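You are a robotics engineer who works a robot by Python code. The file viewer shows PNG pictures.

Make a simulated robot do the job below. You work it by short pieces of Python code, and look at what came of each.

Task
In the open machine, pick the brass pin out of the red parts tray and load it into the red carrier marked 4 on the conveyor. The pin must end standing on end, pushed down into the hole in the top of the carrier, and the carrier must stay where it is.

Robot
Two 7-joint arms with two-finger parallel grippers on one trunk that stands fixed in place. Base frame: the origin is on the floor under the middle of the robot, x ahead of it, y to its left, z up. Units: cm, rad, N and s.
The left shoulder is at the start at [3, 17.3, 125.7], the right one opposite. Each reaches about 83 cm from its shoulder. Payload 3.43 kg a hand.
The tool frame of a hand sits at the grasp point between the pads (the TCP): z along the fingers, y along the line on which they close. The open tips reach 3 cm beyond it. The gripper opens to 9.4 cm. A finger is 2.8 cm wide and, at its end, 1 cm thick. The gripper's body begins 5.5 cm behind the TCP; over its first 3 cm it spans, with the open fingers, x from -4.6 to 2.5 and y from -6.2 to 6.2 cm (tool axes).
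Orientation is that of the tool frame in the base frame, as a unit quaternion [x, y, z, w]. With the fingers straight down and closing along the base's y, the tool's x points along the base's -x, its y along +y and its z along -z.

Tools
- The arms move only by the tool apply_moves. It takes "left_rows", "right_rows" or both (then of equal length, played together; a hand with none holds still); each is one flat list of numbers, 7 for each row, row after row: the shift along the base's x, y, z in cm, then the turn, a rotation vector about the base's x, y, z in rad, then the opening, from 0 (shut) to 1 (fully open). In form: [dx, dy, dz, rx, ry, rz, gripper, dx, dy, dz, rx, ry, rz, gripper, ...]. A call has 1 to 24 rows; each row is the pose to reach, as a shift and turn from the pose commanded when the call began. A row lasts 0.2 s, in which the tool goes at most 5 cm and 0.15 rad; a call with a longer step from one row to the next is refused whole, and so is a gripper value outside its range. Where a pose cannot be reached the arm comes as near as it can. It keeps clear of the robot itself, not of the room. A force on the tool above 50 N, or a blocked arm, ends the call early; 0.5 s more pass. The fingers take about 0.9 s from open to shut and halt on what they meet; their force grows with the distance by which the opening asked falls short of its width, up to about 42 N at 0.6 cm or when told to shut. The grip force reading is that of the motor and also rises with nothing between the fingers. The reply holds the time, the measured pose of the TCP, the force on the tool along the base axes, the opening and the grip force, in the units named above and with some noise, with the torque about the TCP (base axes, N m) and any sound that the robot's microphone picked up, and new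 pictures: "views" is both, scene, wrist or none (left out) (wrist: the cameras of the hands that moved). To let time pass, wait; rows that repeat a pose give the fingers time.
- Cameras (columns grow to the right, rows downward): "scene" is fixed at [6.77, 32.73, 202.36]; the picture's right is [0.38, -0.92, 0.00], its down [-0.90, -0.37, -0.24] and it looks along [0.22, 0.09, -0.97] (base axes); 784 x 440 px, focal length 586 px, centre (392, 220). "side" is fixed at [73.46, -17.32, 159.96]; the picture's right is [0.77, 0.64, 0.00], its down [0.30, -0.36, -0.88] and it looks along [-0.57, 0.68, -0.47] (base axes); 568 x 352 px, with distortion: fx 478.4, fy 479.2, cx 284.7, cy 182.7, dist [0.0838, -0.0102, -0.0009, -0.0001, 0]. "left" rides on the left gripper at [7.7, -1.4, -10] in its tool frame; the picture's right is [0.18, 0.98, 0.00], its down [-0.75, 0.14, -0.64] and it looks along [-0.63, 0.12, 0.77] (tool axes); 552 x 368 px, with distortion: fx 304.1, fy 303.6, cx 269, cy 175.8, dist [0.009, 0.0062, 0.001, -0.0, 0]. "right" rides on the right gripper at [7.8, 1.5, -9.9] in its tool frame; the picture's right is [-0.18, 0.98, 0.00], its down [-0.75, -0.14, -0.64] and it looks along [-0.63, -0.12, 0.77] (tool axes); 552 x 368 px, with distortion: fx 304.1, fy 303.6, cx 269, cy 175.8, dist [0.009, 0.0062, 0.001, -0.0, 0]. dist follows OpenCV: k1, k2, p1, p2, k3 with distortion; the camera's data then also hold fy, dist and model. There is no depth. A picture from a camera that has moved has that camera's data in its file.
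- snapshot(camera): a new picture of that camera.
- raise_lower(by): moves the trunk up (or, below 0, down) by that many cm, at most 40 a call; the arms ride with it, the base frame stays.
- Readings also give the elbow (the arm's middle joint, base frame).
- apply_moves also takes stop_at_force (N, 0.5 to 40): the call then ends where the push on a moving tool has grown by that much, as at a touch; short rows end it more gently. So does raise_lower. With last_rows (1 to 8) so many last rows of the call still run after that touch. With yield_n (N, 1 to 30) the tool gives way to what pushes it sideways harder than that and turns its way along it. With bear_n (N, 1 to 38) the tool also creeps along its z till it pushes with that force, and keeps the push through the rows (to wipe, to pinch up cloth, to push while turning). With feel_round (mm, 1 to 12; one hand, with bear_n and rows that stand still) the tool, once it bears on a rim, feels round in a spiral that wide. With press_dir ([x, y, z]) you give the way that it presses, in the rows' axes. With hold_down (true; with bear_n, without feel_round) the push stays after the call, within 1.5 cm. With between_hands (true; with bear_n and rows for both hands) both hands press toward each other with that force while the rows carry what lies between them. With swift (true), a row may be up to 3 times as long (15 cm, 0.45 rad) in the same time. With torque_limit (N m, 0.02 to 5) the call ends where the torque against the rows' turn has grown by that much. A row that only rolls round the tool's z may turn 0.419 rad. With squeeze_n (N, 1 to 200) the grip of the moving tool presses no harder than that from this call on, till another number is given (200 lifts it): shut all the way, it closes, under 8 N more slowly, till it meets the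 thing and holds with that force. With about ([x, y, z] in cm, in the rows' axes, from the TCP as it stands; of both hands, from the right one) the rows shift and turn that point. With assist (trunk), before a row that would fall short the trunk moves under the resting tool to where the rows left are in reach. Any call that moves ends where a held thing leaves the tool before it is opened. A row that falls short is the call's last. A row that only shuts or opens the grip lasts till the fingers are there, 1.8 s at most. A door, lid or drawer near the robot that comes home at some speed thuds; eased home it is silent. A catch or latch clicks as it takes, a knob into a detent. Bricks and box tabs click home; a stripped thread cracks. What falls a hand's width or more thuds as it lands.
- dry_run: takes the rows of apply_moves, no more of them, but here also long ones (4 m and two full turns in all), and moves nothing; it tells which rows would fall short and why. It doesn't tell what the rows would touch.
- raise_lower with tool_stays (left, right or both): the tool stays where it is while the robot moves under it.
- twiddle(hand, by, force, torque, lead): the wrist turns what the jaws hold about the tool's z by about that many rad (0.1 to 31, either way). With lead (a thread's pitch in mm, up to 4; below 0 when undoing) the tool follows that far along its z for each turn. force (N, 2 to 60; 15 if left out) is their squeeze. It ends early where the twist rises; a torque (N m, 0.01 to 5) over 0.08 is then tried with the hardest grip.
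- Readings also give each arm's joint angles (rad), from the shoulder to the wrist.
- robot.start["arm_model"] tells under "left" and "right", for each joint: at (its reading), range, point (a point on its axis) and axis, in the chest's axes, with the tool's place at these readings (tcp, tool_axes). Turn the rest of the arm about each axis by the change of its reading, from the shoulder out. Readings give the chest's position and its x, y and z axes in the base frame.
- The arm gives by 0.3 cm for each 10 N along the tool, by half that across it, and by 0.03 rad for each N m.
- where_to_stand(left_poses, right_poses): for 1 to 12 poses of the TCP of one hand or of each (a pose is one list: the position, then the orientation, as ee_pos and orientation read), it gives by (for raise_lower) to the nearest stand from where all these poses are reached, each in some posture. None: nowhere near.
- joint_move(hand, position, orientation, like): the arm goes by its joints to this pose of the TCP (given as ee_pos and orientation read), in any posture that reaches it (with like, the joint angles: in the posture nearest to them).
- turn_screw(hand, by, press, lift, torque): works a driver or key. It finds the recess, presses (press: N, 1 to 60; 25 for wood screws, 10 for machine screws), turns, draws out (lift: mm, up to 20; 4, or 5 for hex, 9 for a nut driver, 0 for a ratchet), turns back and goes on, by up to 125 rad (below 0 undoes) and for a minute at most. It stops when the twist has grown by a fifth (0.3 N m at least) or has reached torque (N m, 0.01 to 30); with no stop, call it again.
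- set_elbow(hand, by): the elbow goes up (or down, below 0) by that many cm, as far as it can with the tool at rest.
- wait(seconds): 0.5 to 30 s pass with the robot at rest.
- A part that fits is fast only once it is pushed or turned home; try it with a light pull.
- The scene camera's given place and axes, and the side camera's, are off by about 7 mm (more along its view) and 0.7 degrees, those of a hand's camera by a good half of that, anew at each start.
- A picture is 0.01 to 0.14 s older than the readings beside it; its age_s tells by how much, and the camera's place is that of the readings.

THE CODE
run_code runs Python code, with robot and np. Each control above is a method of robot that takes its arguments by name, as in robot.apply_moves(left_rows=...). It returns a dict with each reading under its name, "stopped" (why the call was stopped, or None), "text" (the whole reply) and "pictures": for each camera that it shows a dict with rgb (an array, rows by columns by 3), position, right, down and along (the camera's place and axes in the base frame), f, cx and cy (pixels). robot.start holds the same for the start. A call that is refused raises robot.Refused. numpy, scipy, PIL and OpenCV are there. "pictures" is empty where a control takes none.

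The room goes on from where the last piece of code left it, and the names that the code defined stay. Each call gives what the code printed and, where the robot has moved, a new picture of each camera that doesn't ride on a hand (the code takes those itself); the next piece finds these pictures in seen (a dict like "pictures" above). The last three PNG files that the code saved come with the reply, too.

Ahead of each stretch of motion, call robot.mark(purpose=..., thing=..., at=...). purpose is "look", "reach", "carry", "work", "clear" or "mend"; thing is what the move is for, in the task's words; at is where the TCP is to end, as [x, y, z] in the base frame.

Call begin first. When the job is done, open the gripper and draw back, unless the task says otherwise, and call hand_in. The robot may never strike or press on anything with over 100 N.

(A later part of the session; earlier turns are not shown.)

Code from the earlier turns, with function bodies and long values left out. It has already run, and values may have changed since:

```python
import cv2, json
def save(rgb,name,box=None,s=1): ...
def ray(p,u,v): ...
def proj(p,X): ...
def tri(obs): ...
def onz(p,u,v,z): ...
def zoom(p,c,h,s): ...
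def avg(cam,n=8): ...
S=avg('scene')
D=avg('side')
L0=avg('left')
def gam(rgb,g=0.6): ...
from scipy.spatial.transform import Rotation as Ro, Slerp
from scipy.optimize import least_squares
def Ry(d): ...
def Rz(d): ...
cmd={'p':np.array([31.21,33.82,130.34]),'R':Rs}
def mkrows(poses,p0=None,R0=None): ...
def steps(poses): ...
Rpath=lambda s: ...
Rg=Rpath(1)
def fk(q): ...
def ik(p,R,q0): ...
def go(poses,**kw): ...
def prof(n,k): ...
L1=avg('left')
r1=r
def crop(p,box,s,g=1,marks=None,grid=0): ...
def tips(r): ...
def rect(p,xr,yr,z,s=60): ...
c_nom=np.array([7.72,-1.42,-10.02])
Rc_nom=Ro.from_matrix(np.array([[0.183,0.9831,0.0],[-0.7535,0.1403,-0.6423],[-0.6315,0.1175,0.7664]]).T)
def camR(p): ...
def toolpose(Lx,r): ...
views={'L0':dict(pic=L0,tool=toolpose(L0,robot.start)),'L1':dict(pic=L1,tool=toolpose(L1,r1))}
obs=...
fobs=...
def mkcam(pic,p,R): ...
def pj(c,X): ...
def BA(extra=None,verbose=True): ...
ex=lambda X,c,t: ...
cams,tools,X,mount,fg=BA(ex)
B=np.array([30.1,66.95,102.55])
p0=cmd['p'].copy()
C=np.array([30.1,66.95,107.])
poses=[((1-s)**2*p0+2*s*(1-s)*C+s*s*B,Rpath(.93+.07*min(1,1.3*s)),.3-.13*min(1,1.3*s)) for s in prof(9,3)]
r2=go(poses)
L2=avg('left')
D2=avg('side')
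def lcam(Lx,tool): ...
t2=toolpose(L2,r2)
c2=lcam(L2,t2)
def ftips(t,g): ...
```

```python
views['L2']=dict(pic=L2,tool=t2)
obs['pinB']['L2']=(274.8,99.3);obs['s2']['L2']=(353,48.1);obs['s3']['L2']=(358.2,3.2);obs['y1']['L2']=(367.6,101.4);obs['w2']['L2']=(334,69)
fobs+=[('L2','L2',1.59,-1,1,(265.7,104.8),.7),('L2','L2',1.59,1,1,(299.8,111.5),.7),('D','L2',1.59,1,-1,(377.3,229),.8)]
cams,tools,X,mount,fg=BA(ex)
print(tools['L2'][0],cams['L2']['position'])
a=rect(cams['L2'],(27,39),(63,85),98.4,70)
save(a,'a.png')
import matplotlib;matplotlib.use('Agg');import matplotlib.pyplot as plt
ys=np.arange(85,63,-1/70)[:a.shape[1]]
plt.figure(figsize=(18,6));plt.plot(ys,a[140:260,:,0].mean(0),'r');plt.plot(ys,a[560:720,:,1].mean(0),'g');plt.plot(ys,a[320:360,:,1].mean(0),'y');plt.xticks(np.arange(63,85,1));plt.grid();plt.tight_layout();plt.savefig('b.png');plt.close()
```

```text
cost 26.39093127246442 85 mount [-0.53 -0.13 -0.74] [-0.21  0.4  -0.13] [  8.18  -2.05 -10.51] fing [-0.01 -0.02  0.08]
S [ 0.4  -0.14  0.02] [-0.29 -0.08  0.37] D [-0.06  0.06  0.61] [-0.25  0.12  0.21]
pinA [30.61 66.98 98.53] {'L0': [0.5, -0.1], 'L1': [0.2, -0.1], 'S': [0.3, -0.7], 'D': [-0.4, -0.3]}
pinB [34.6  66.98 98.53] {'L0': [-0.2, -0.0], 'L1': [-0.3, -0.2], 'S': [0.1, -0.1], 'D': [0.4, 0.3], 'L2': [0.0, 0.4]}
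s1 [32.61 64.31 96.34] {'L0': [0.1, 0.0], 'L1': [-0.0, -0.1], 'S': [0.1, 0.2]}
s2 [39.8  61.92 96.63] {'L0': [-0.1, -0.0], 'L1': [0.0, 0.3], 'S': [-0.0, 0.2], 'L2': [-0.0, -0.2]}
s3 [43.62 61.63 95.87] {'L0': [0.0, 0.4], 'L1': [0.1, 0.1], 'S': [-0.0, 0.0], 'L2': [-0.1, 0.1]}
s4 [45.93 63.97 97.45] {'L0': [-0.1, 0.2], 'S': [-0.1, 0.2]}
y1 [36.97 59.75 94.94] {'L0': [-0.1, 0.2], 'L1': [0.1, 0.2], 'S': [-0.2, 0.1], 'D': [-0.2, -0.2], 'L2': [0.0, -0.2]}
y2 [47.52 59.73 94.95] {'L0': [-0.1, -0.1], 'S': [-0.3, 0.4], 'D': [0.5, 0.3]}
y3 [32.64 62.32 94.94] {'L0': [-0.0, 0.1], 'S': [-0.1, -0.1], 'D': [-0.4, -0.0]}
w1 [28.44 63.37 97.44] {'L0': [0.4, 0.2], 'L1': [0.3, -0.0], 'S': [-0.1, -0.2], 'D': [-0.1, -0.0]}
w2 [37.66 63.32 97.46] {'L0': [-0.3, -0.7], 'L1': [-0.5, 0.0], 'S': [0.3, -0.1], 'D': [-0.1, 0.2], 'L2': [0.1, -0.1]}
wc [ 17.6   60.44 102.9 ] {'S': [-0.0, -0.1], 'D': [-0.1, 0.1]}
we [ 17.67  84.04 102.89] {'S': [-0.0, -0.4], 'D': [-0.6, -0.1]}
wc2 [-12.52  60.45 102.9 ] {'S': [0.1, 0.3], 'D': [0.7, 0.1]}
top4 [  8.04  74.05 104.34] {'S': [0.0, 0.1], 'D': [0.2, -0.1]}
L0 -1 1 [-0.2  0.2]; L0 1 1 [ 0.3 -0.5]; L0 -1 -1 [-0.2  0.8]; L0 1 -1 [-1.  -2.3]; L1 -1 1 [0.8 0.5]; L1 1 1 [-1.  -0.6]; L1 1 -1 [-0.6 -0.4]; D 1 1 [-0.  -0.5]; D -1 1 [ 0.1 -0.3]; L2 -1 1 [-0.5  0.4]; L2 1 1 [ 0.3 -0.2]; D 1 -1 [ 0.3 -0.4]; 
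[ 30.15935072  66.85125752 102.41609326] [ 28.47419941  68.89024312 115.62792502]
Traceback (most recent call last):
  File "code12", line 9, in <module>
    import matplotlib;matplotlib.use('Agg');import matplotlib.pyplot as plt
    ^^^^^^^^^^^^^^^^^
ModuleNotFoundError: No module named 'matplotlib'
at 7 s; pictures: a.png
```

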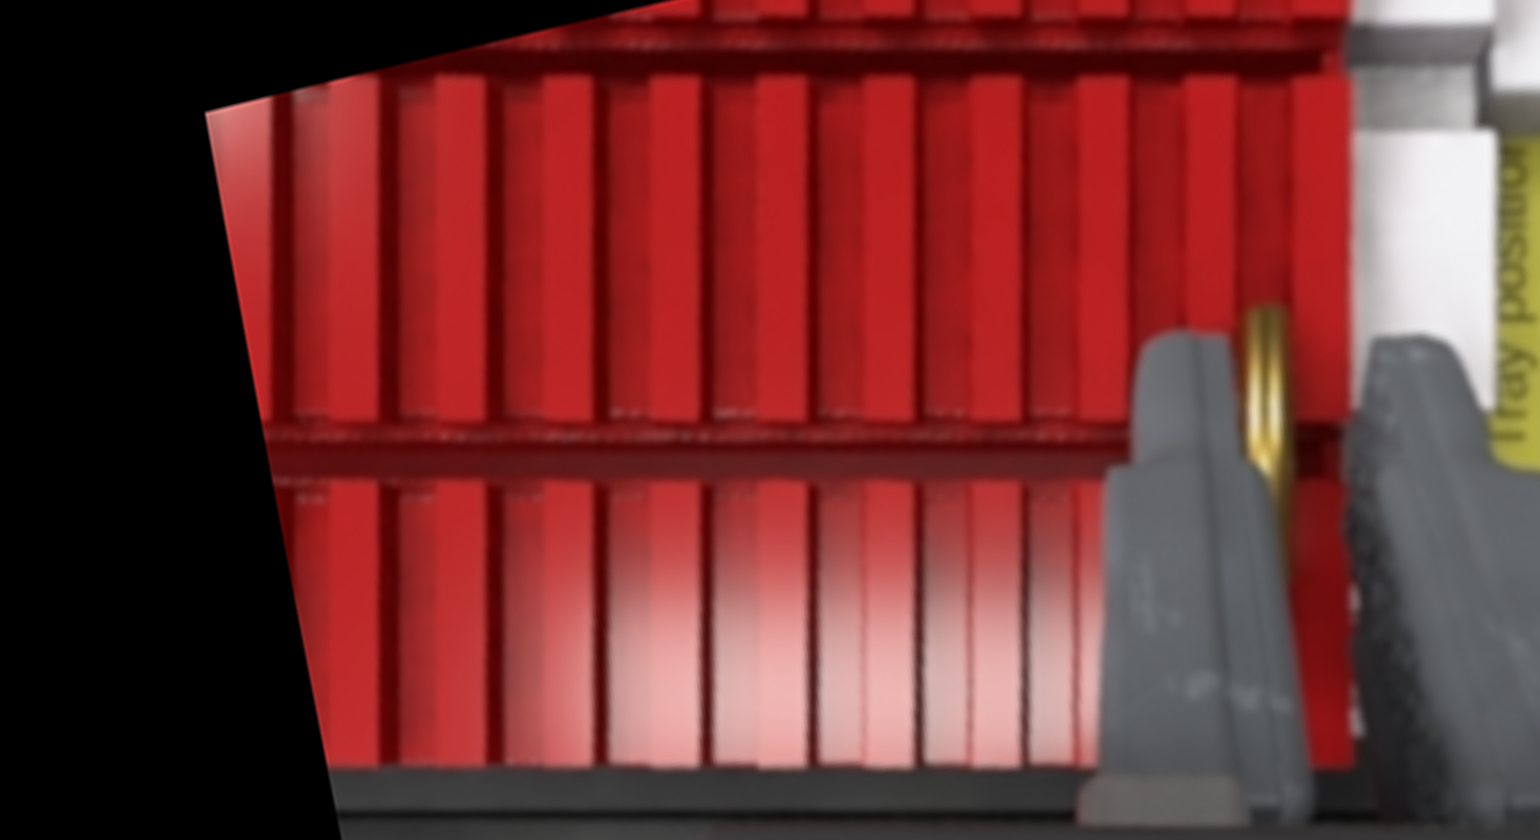

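```python
ims=[rect(cams[k],(29,37),(65,69.5),98.4,80) for k in ('L2','L1','L0','S','D')]
save(np.hstack(ims),'a.png')
ys=np.arange(69.5,65,-1/80)[:ims[0].shape[1]]
def plot(series,xs,name=None,h=200,w=1440,ticks=()):
    a=np.full((h,w,3),255,np.uint8)
    fx=lambda x:((x-xs[0])/(xs[-1]-xs[0])*(w-1))
    for t in ticks:
        cv2.line(a,(int(fx(t)),0),(int(fx(t)),h),(210,210,210),1);cv2.putText(a,'%.1f'%t,(int(fx(t))-14,h-3),0,.4,(0,0,0),1)
    for s,c in series: cv2.polylines(a,[np.c_[fx(xs),h-1-s/255*(h-1)].astype(np.int32)],False,c,1,cv2.LINE_AA)
    return a
save(np.vstack([plot([(a[30:130,:,0].mean(0),(255,0,0)),(a[30:130,:,1].mean(0),(255,150,150)),(a[230:290,:,1].mean(0),(0,150,0)),(a[230:290,:,2].mean(0),(0,0,255))],ys,ticks=np.arange(65,69.6,.2)) for a in ims]),'b.png')
```

```text
at 7 s; pictures: a.png, b.png
```

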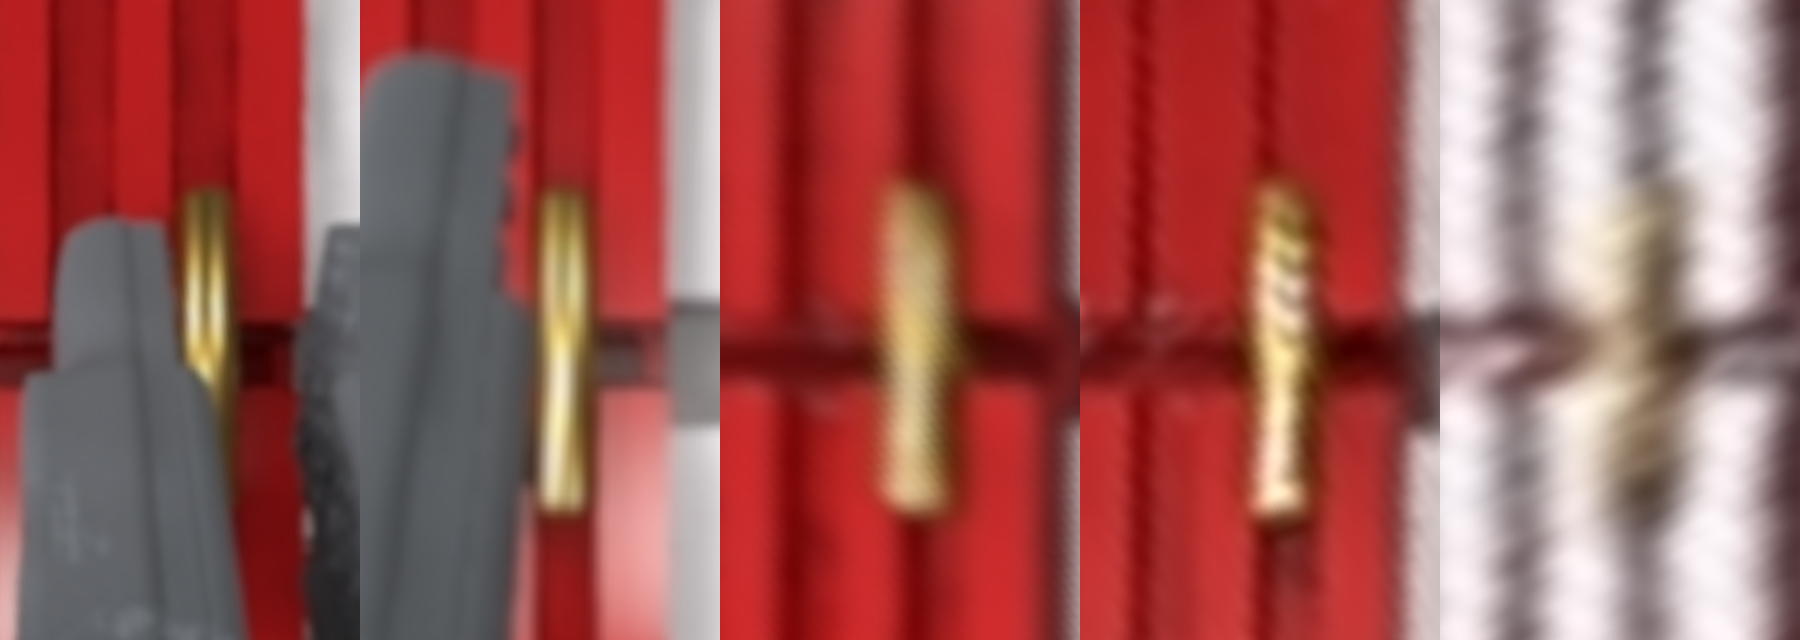

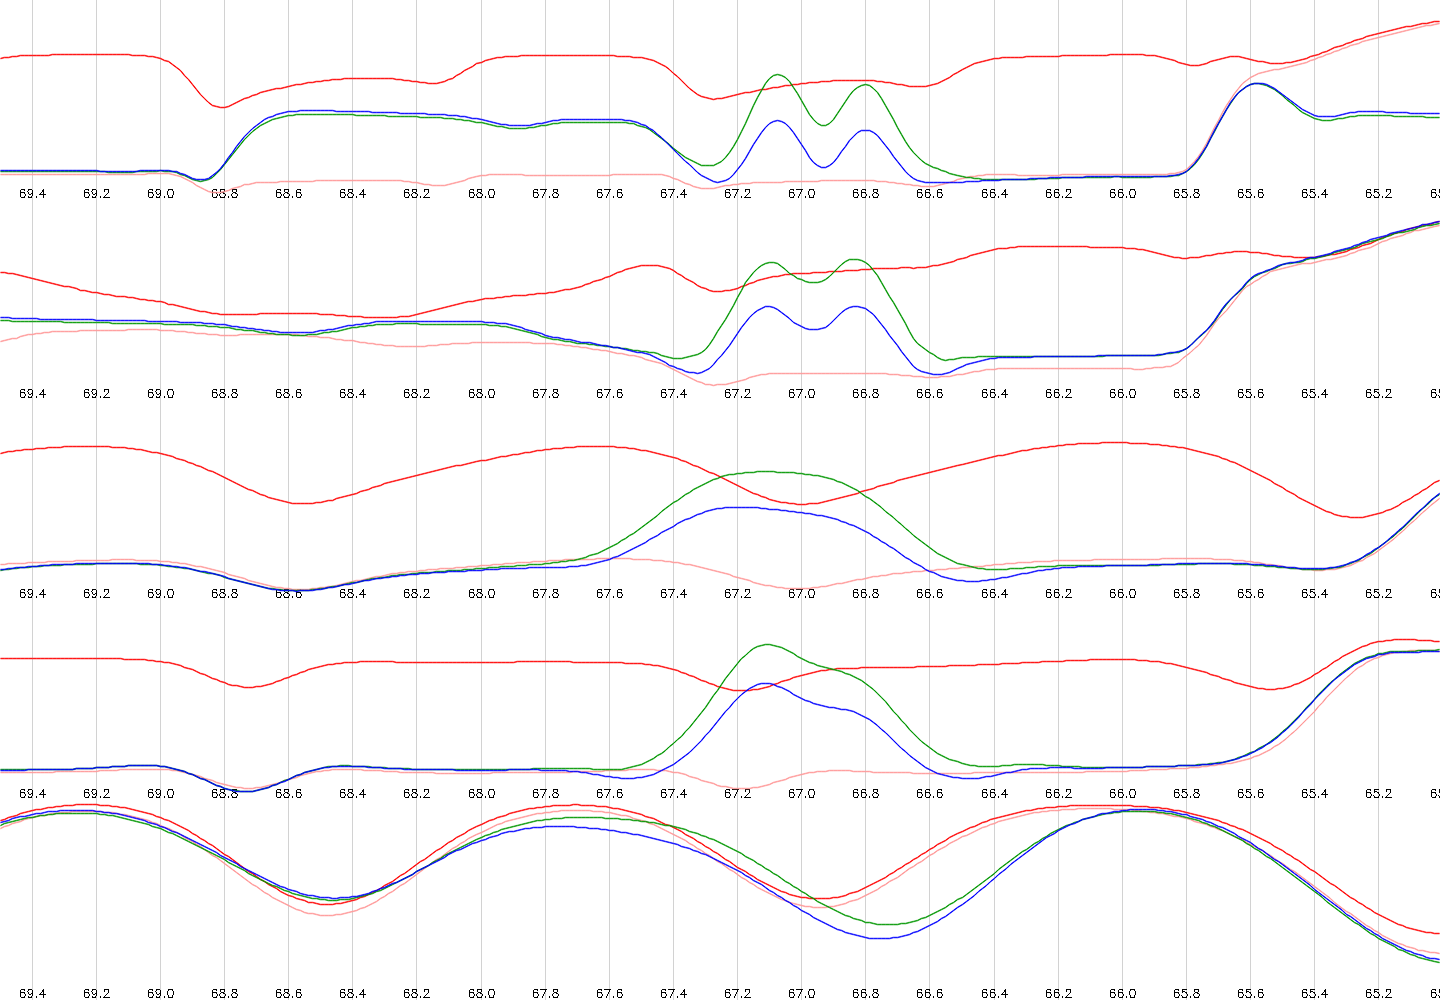

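```python
p0=cmd['p'].copy()
dz=[.2,.45,.65,.8,.9,1.0,1.08,1.16,1.24,1.32,1.4,1.48]
poses=[(p0+[-.1*min(1,d/.6),.09*min(1,d/.6),-d],Rg,.17) for d in dz]
robot.mark(purpose='reach',thing='brass pin',at=[30.05,66.96,101.35])
r3=go(poses,stop_at_force=2.5)
L3=avg('left');D3=avg('side')
t3=toolpose(L3,r3);c3=lcam(L3,t3);print(t3[0],ftips(t3,1.59).round(2))
save(crop(L3,(220,30,390,210),7,.8,np.r_[pj(c3,ftips(t3,r3['left_finger_gap'])),pj(c3,np.array([X[k] for k in ('pinA','pinB','s2','y1','w2')]))],10),'b.png')
save(crop(D3,(345,190,425,260),12,.8,pj(cams['D'],ftips(t3,r3['left_finger_gap'])),10),'c.png')
```

```text
t: 10.0
left_ee_pos: [29.88, 67.05, 101.47]
left_orientation: [0.923, -0.002, 0.384, -0.002]
left_force: [0.2, -0.4, 0.2]
left_torque: [-0.01, 0.0, 0.03]
left_finger_gap: 1.58
left_grip_force: 0.1
left_joint angles: [1.093, 0.787, -0.38, 1.391, 1.335, 0.96, 0.857]
left_elbow: [13.35, 45.84, 136.97]
left joints allow a turn about the tool's z of: [5.236, -2.094]
trunk travel left (down, up): [-37.4, 3.6]
chest position: [0.0, -0.02, 125.72]
stopped in row 11 (left hand): the force on the tool changed by as much as was asked; the commanded pose now lies on the row's line, as far along as the tool got
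cmd [ 29.88  67.05 101.47] rot err [0. 0. 0.]
[ 30.01532183  67.04657066 101.47171543] [[ 31.15  67.93  98.39]
 [ 33.11  67.92 100.36]
 [ 31.15  66.19  98.38]
 [ 33.1   66.17 100.35]]
at 10 s; pictures: scene, side, b.png, c.png
```

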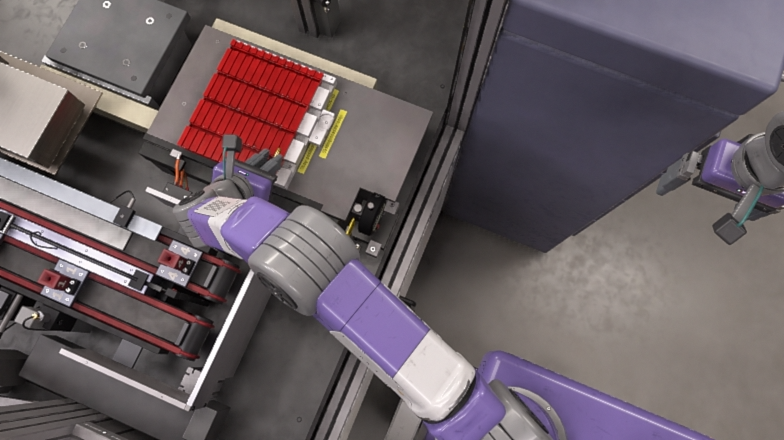

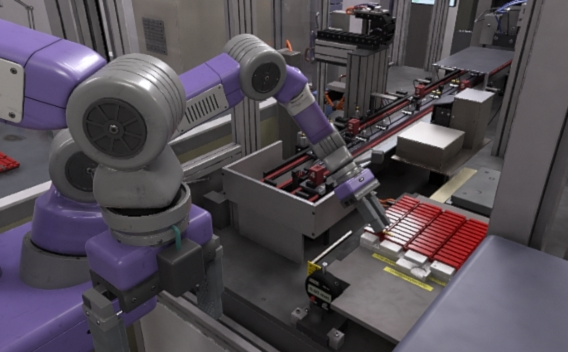

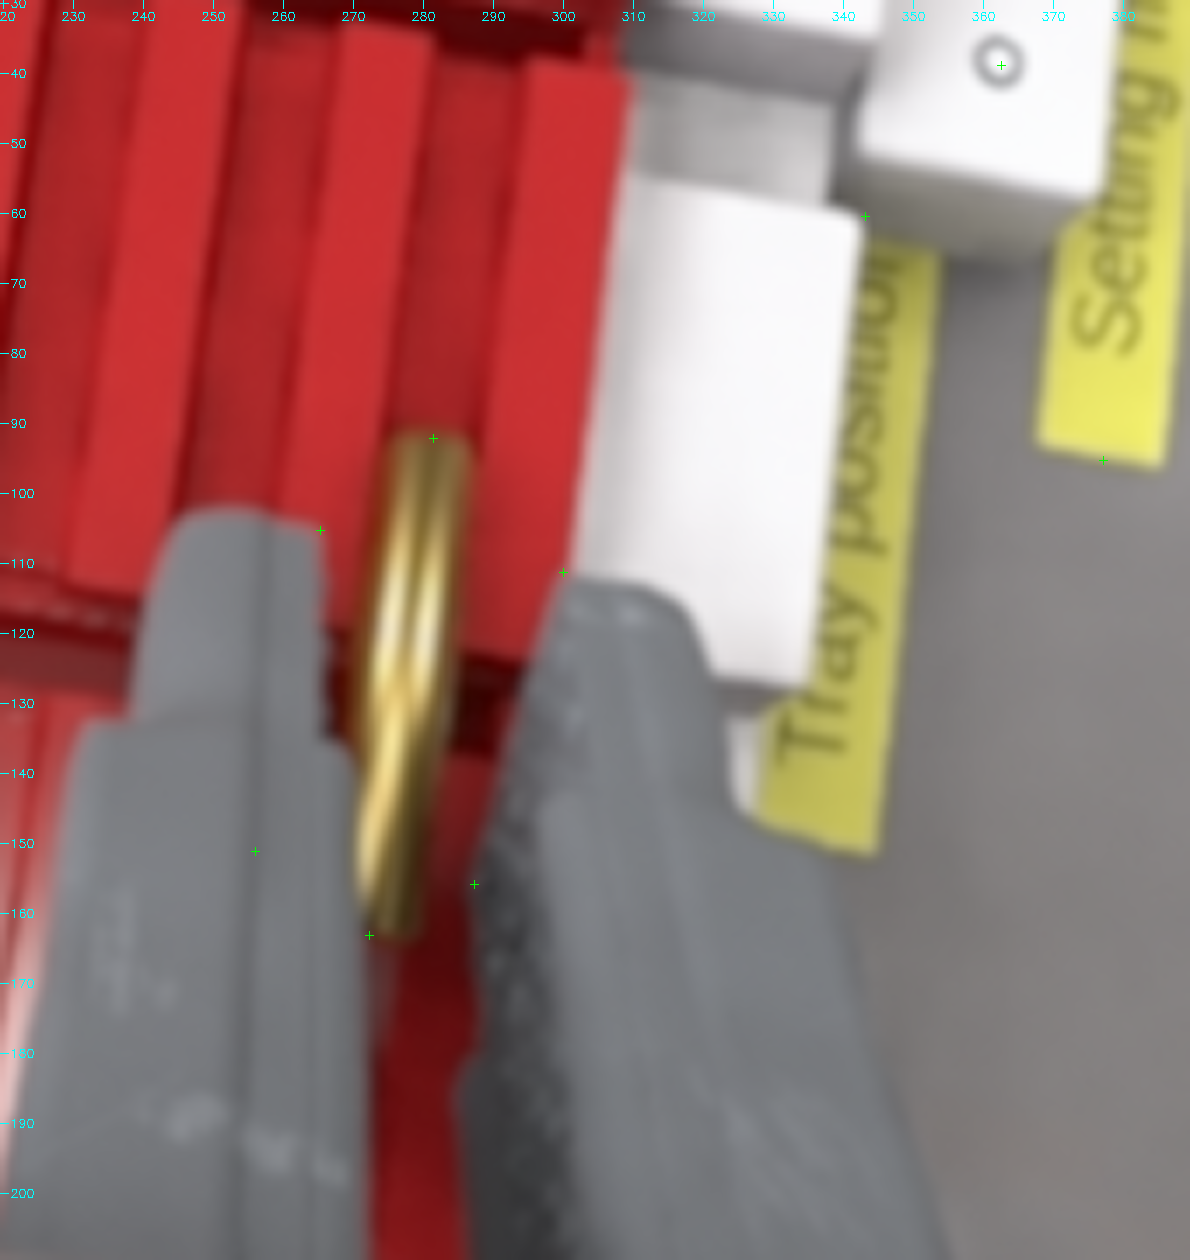

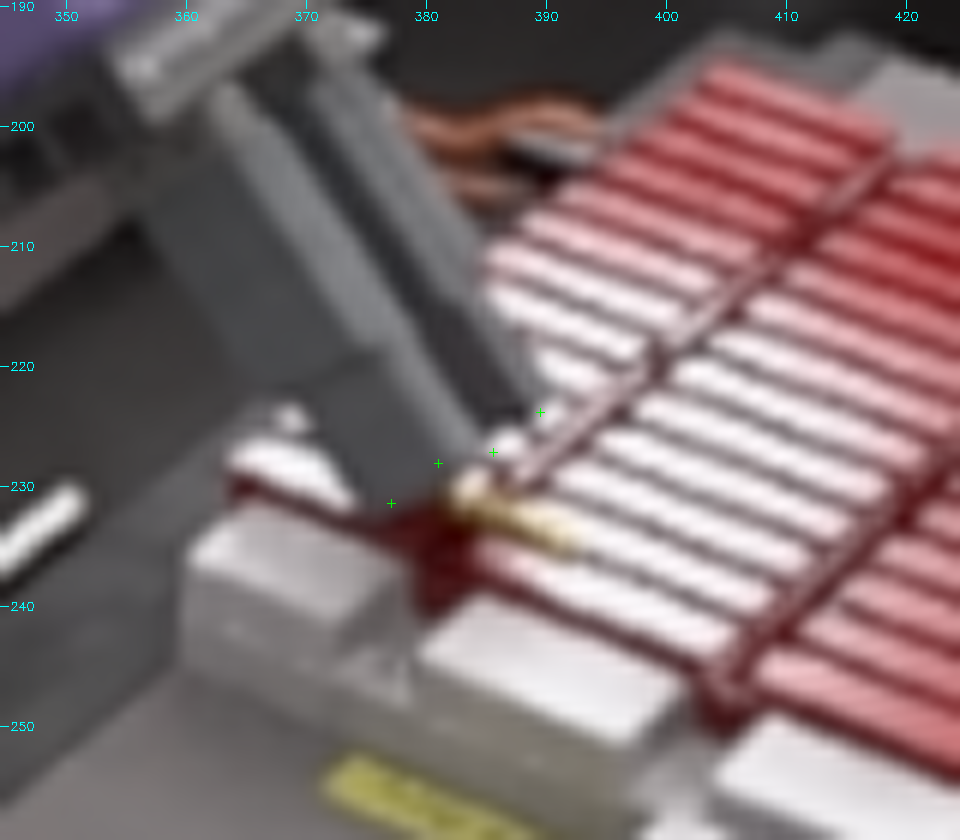

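```python
cmd['p']=np.array([30.0,67.04,101.43]);cmd['R']=Rg
p=cmd['p']+[0.03,-.07,-.07]
r4=go([(p,Rg,.17),(p,Rg,0),(p,Rg,0)],squeeze_n=25)
L4=avg('left');D4=avg('side')
t4=toolpose(L4,r4);c4=lcam(L4,t4);print(t4[0],ftips(t4,.6).round(2))
save(crop(L4,(220,30,390,210),7,.8,np.r_[pj(c4,ftips(t4,r4['left_finger_gap'])),pj(c4,np.array([X[k] for k in ('pinA','pinB','s2','y1','w2')]))],10),'b.png')
save(crop(D4,(345,190,425,260),12,.8,pj(cams['D'],ftips(t4,r4['left_finger_gap'])),10),'c.png')
```

```text
t: 11.1
left_ee_pos: [30.08, 66.92, 101.5]
left_orientation: [0.924, 0.0, 0.383, -0.002]
left_force: [0.4, 0.2, 3.0]
left_mean force: [0.14, 0.31, 3.1]
left_torque: [-0.08, -0.01, 0.02]
left_finger_gap: 0.68
left_grip_force: 36.2
left_joint angles: [1.091, 0.784, -0.38, 1.4, 1.339, 0.955, 0.859]
left_elbow: [13.39, 45.77, 136.97]
left joints allow a turn about the tool's z of: [5.236, -2.094]
trunk travel left (down, up): [-37.4, 3.6]
chest position: [-0.01, -0.04, 125.72]
cmd [ 30.03  66.97 101.36] rot err [ 0.21 -0.03  0.09]
[ 30.08302798  66.87791868 101.48911952] [[ 31.21  67.27  98.4 ]
 [ 33.17  67.27 100.37]
 [ 31.22  66.51  98.4 ]
 [ 33.18  66.51 100.37]]
at 11 s; pictures: scene, side, b.png, c.png
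```

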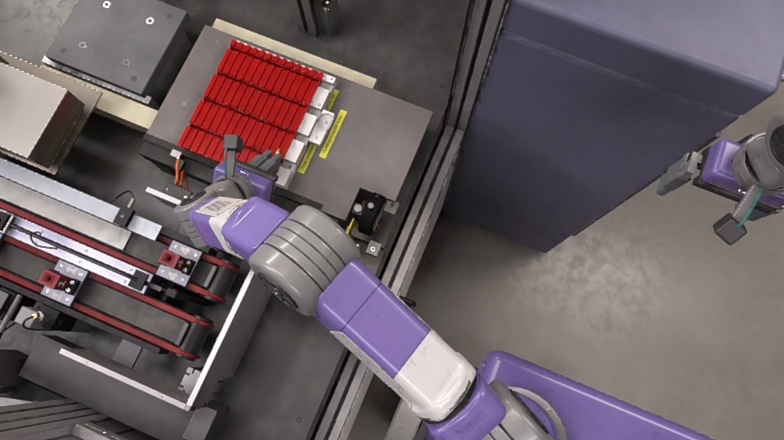

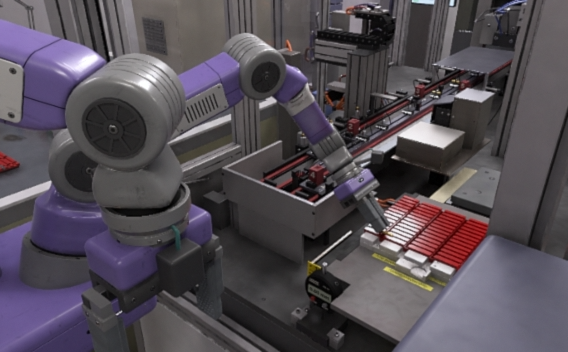

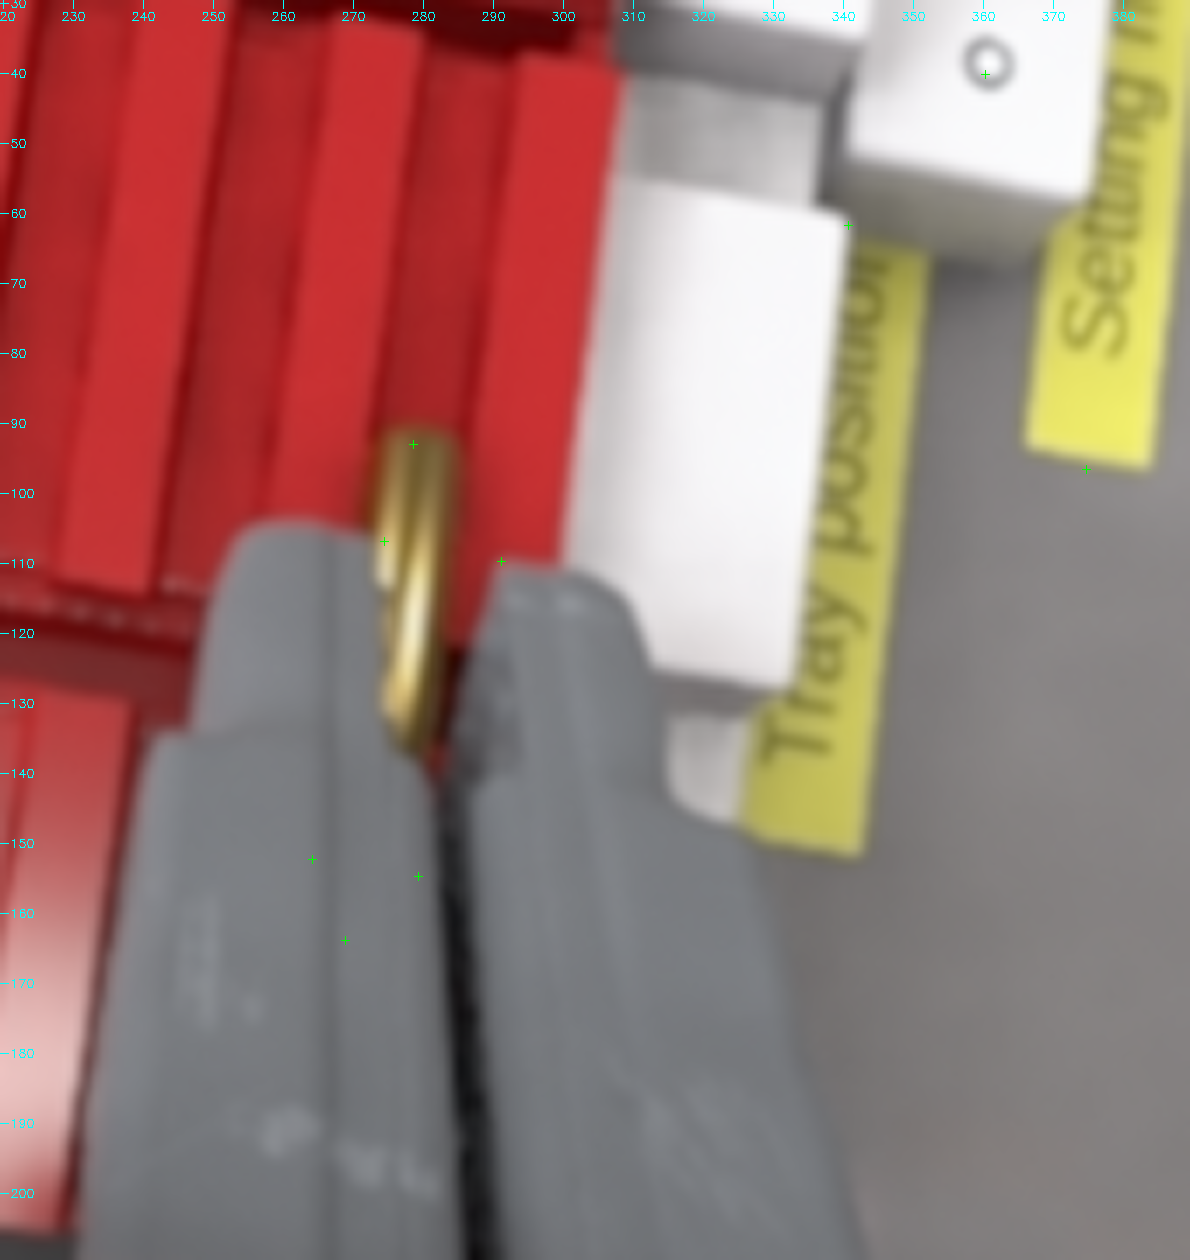

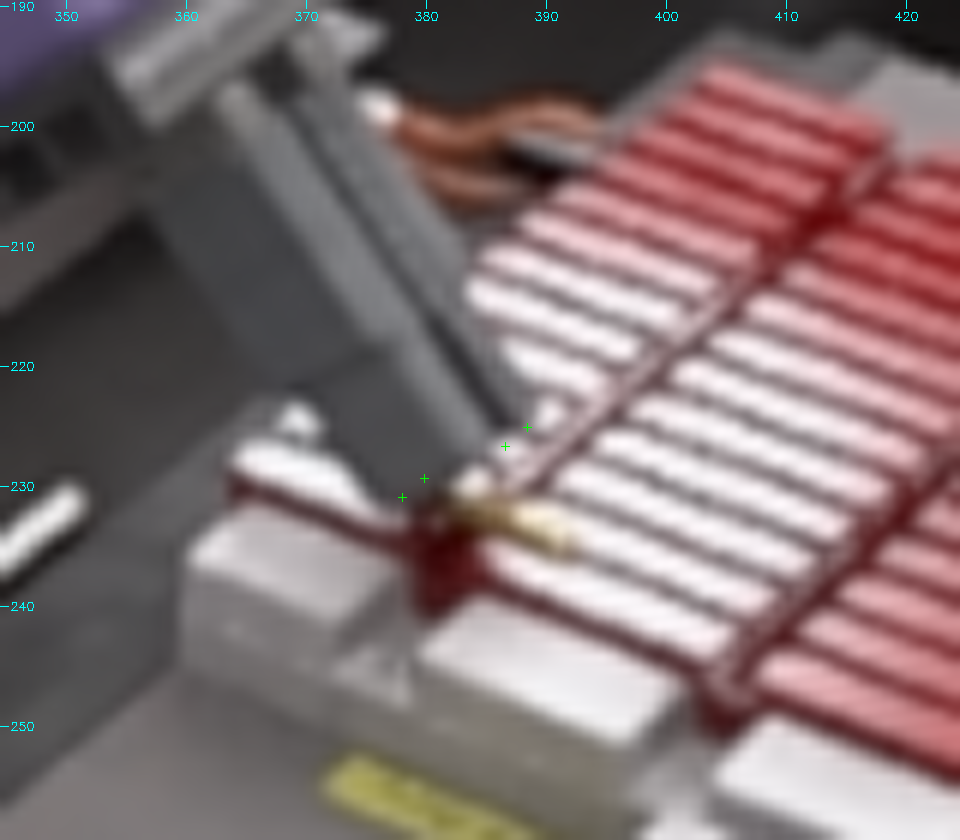

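```python
yaw=-6
Rcar=lambda s: Rz(yaw*s)*Ry(90*s)*Rg
tipT=t4[1].inv().apply(onz(c4,279.3,92.3,98.55)-t4[0]);print(tipT)
H=X['top4'].copy()
Tend=H+[0,0,-1.5]-Rcar(1).apply(tipT);print(Tend)
robot.mark(purpose='carry',thing='brass pin',at=[float(v) for v in Tend.round(1)])
p0=cmd['p'].copy();C=p0+[0,0,5];E=p0+[-1.5,.5,8]
poses=[((1-s)**2*p0+2*s*(1-s)*C+s*s*E,Rcar(.12*s*s),0) for s in prof(8,3)]
print(steps(poses))
r5=go(poses)
L5=avg('left');D5=avg('side');S5=avg('scene')
t5=toolpose(L5,r5);c5=lcam(L5,t5)
pdir=Rg.inv().apply([1,0,0])
def pinw(t): return t[0]+t[1].apply([tipT,tipT-4*pdir])
save(crop(L5,(220,50,350,180),7,.8,pj(c5,pinw(t5)),10),'a.png')
u,v=pj(cams['D'],pinw(t5))[0].astype(int)
u2,v2=pj(cams['S'],pinw(t5))[0].astype(int)
save(np.hstack([crop(D5,(u-35,v-35,u+25,v+25),12,.8,pj(cams['D'],pinw(t5)),10),crop(S5,(u2-30,v2-25,u2+30,v2+35),12,.8,pj(cams['S'],pinw(t5)),10)]),'c.png')
```

```text
[ 1.12903813 -0.04354057  5.30392767]
[ 10.96876961  73.69629621 107.38672923]
(np.float64(1.6989408465276312), 0.04533933661522681)
t: 13.2
left_ee_pos: [28.53, 67.54, 109.38]
left_orientation: [0.956, -0.006, 0.292, 0.002]
left_force: [-0.4, -0.2, -0.6]
left_torque: [0.04, -0.02, 0.0]
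left_finger_gap: 0.68
left_grip_force: 36.1
left_joint angles: [0.934, 0.613, -0.545, 1.388, 1.03, 0.981, 1.183]
left_elbow: [13.96, 42.63, 142.56]
left joints allow a turn about the tool's z of: [5.411, -1.92]
trunk travel left (down, up): [-37.4, 3.6]
chest position: [0.02, 0.01, 125.72]
cmd [ 28.53  67.47 109.36] rot err [-0.02  0.23 -0.  ]
at 13 s; pictures: scene, side, a.png, c.png
```

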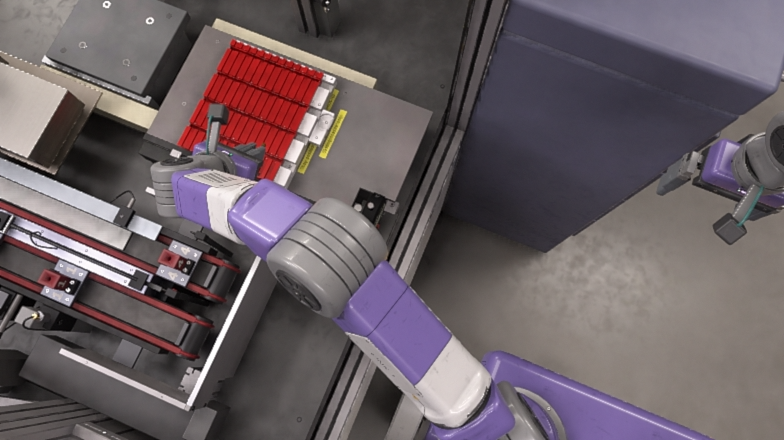

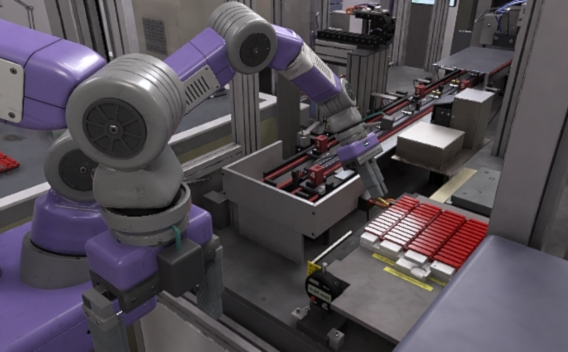

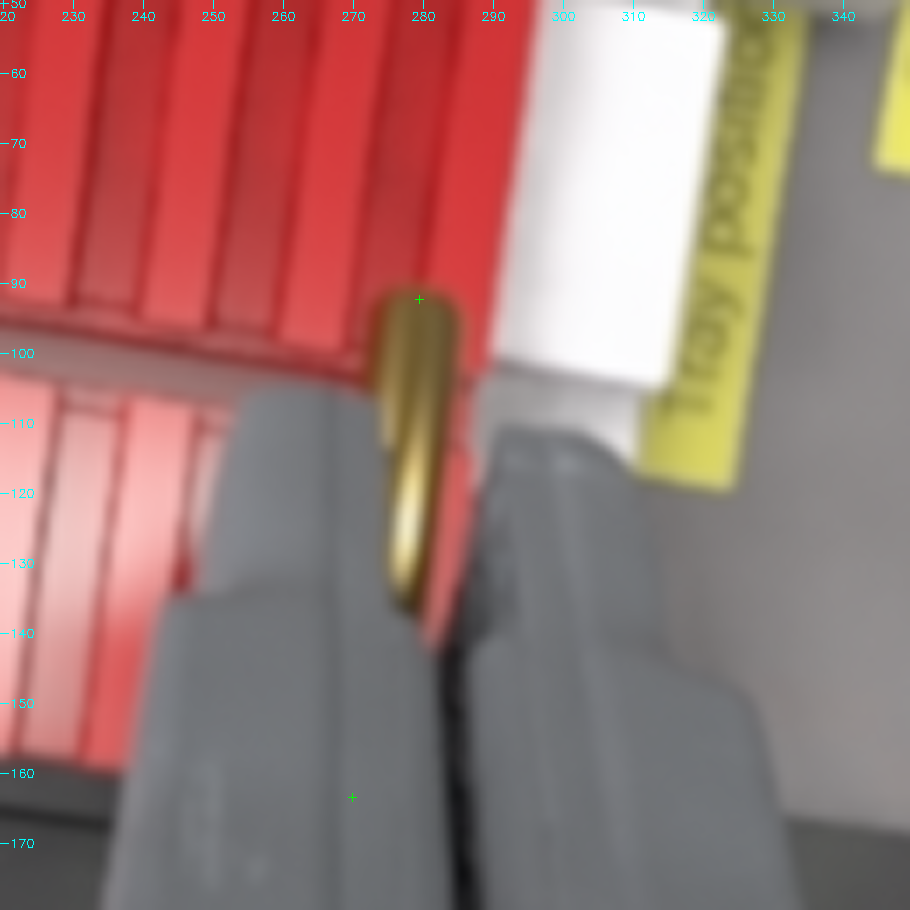

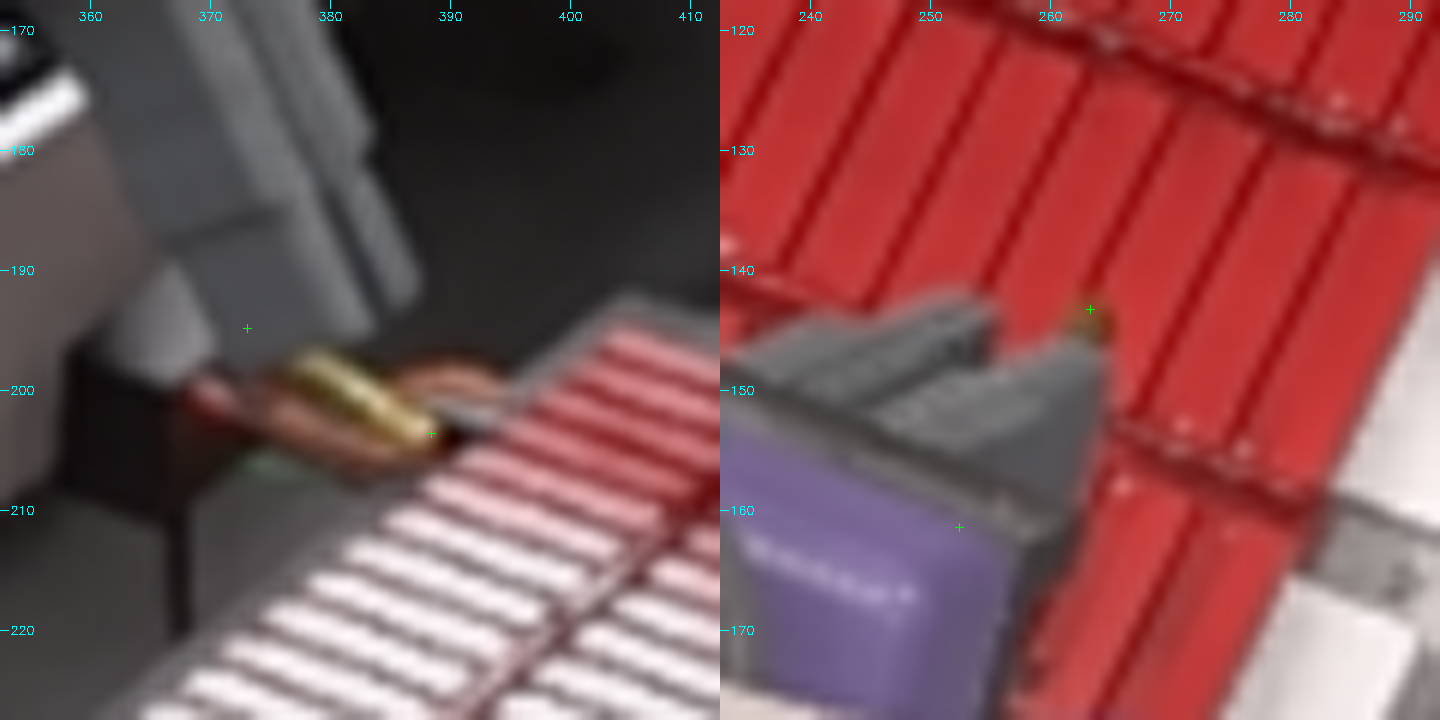

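```python
s1=.75
W=H+[2.4,-.4,6]-Rcar(s1).apply(tipT)
print(W,pj(lcam(L5,(W,Rcar(s1))),H))
p0=cmd['p'].copy();C=np.array([23,70,117.])
poses=[((1-s)**2*p0+2*s*(1-s)*C+s*s*W,Rcar(.12+(s1-.12)*s),0) for s in prof(15,3)]
print(steps(poses))
r6=go(poses)
L6=avg('left');D6=avg('side');S6=avg('scene')
t6=toolpose(L6,r6);c6=lcam(L6,t6)
save(L6['rgb'],'a.png',s=2)
save(crop(L6,(210,0,360,140),8,.8,np.r_[pj(c6,pinw(t6)),[pj(c6,H)]],10),'b.png')
def fixedviews(Dx,Sx,t):
    P=np.r_[pinw(t),[H]]
    save(np.hstack([crop(Dx,(290,120,350,195),12,.8,pj(cams['D'],P),10),crop(Sx,(135,215,200,290),12,.8,pj(cams['S'],P),10)]),'c.png')
fixedviews(D6,S6,t6)
```

```text
[ 11.41757242  73.52735953 115.6701899 ] [273.93991455  51.57611704]
(np.float64(1.8493798107556745), 0.08264975991693635)
t: 16.7
left_ee_pos: [11.41, 73.56, 115.67]
left_orientation: [0.98, -0.039, -0.195, -0.009]
left_force: [-0.8, -0.8, 0.2]
left_torque: [-0.02, -0.02, -0.02]
left_finger_gap: 0.68
left_grip_force: 36.2
left_joint angles: [0.822, 0.792, -1.012, 0.937, 0.251, 1.312, 1.581]
left_elbow: [17.08, 43.1, 138.8]
left joints allow a turn about the tool's z of: [4.887, -1.571]
trunk travel left (down, up): [-37.4, 3.6]
chest position: [0.01, -0.02, 125.72]
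cmd [ 11.42  73.53 115.67] rot err [ 0.14  0.   -0.09]
at 17 s; pictures: scene, side, a.png, b.png, c.png
```

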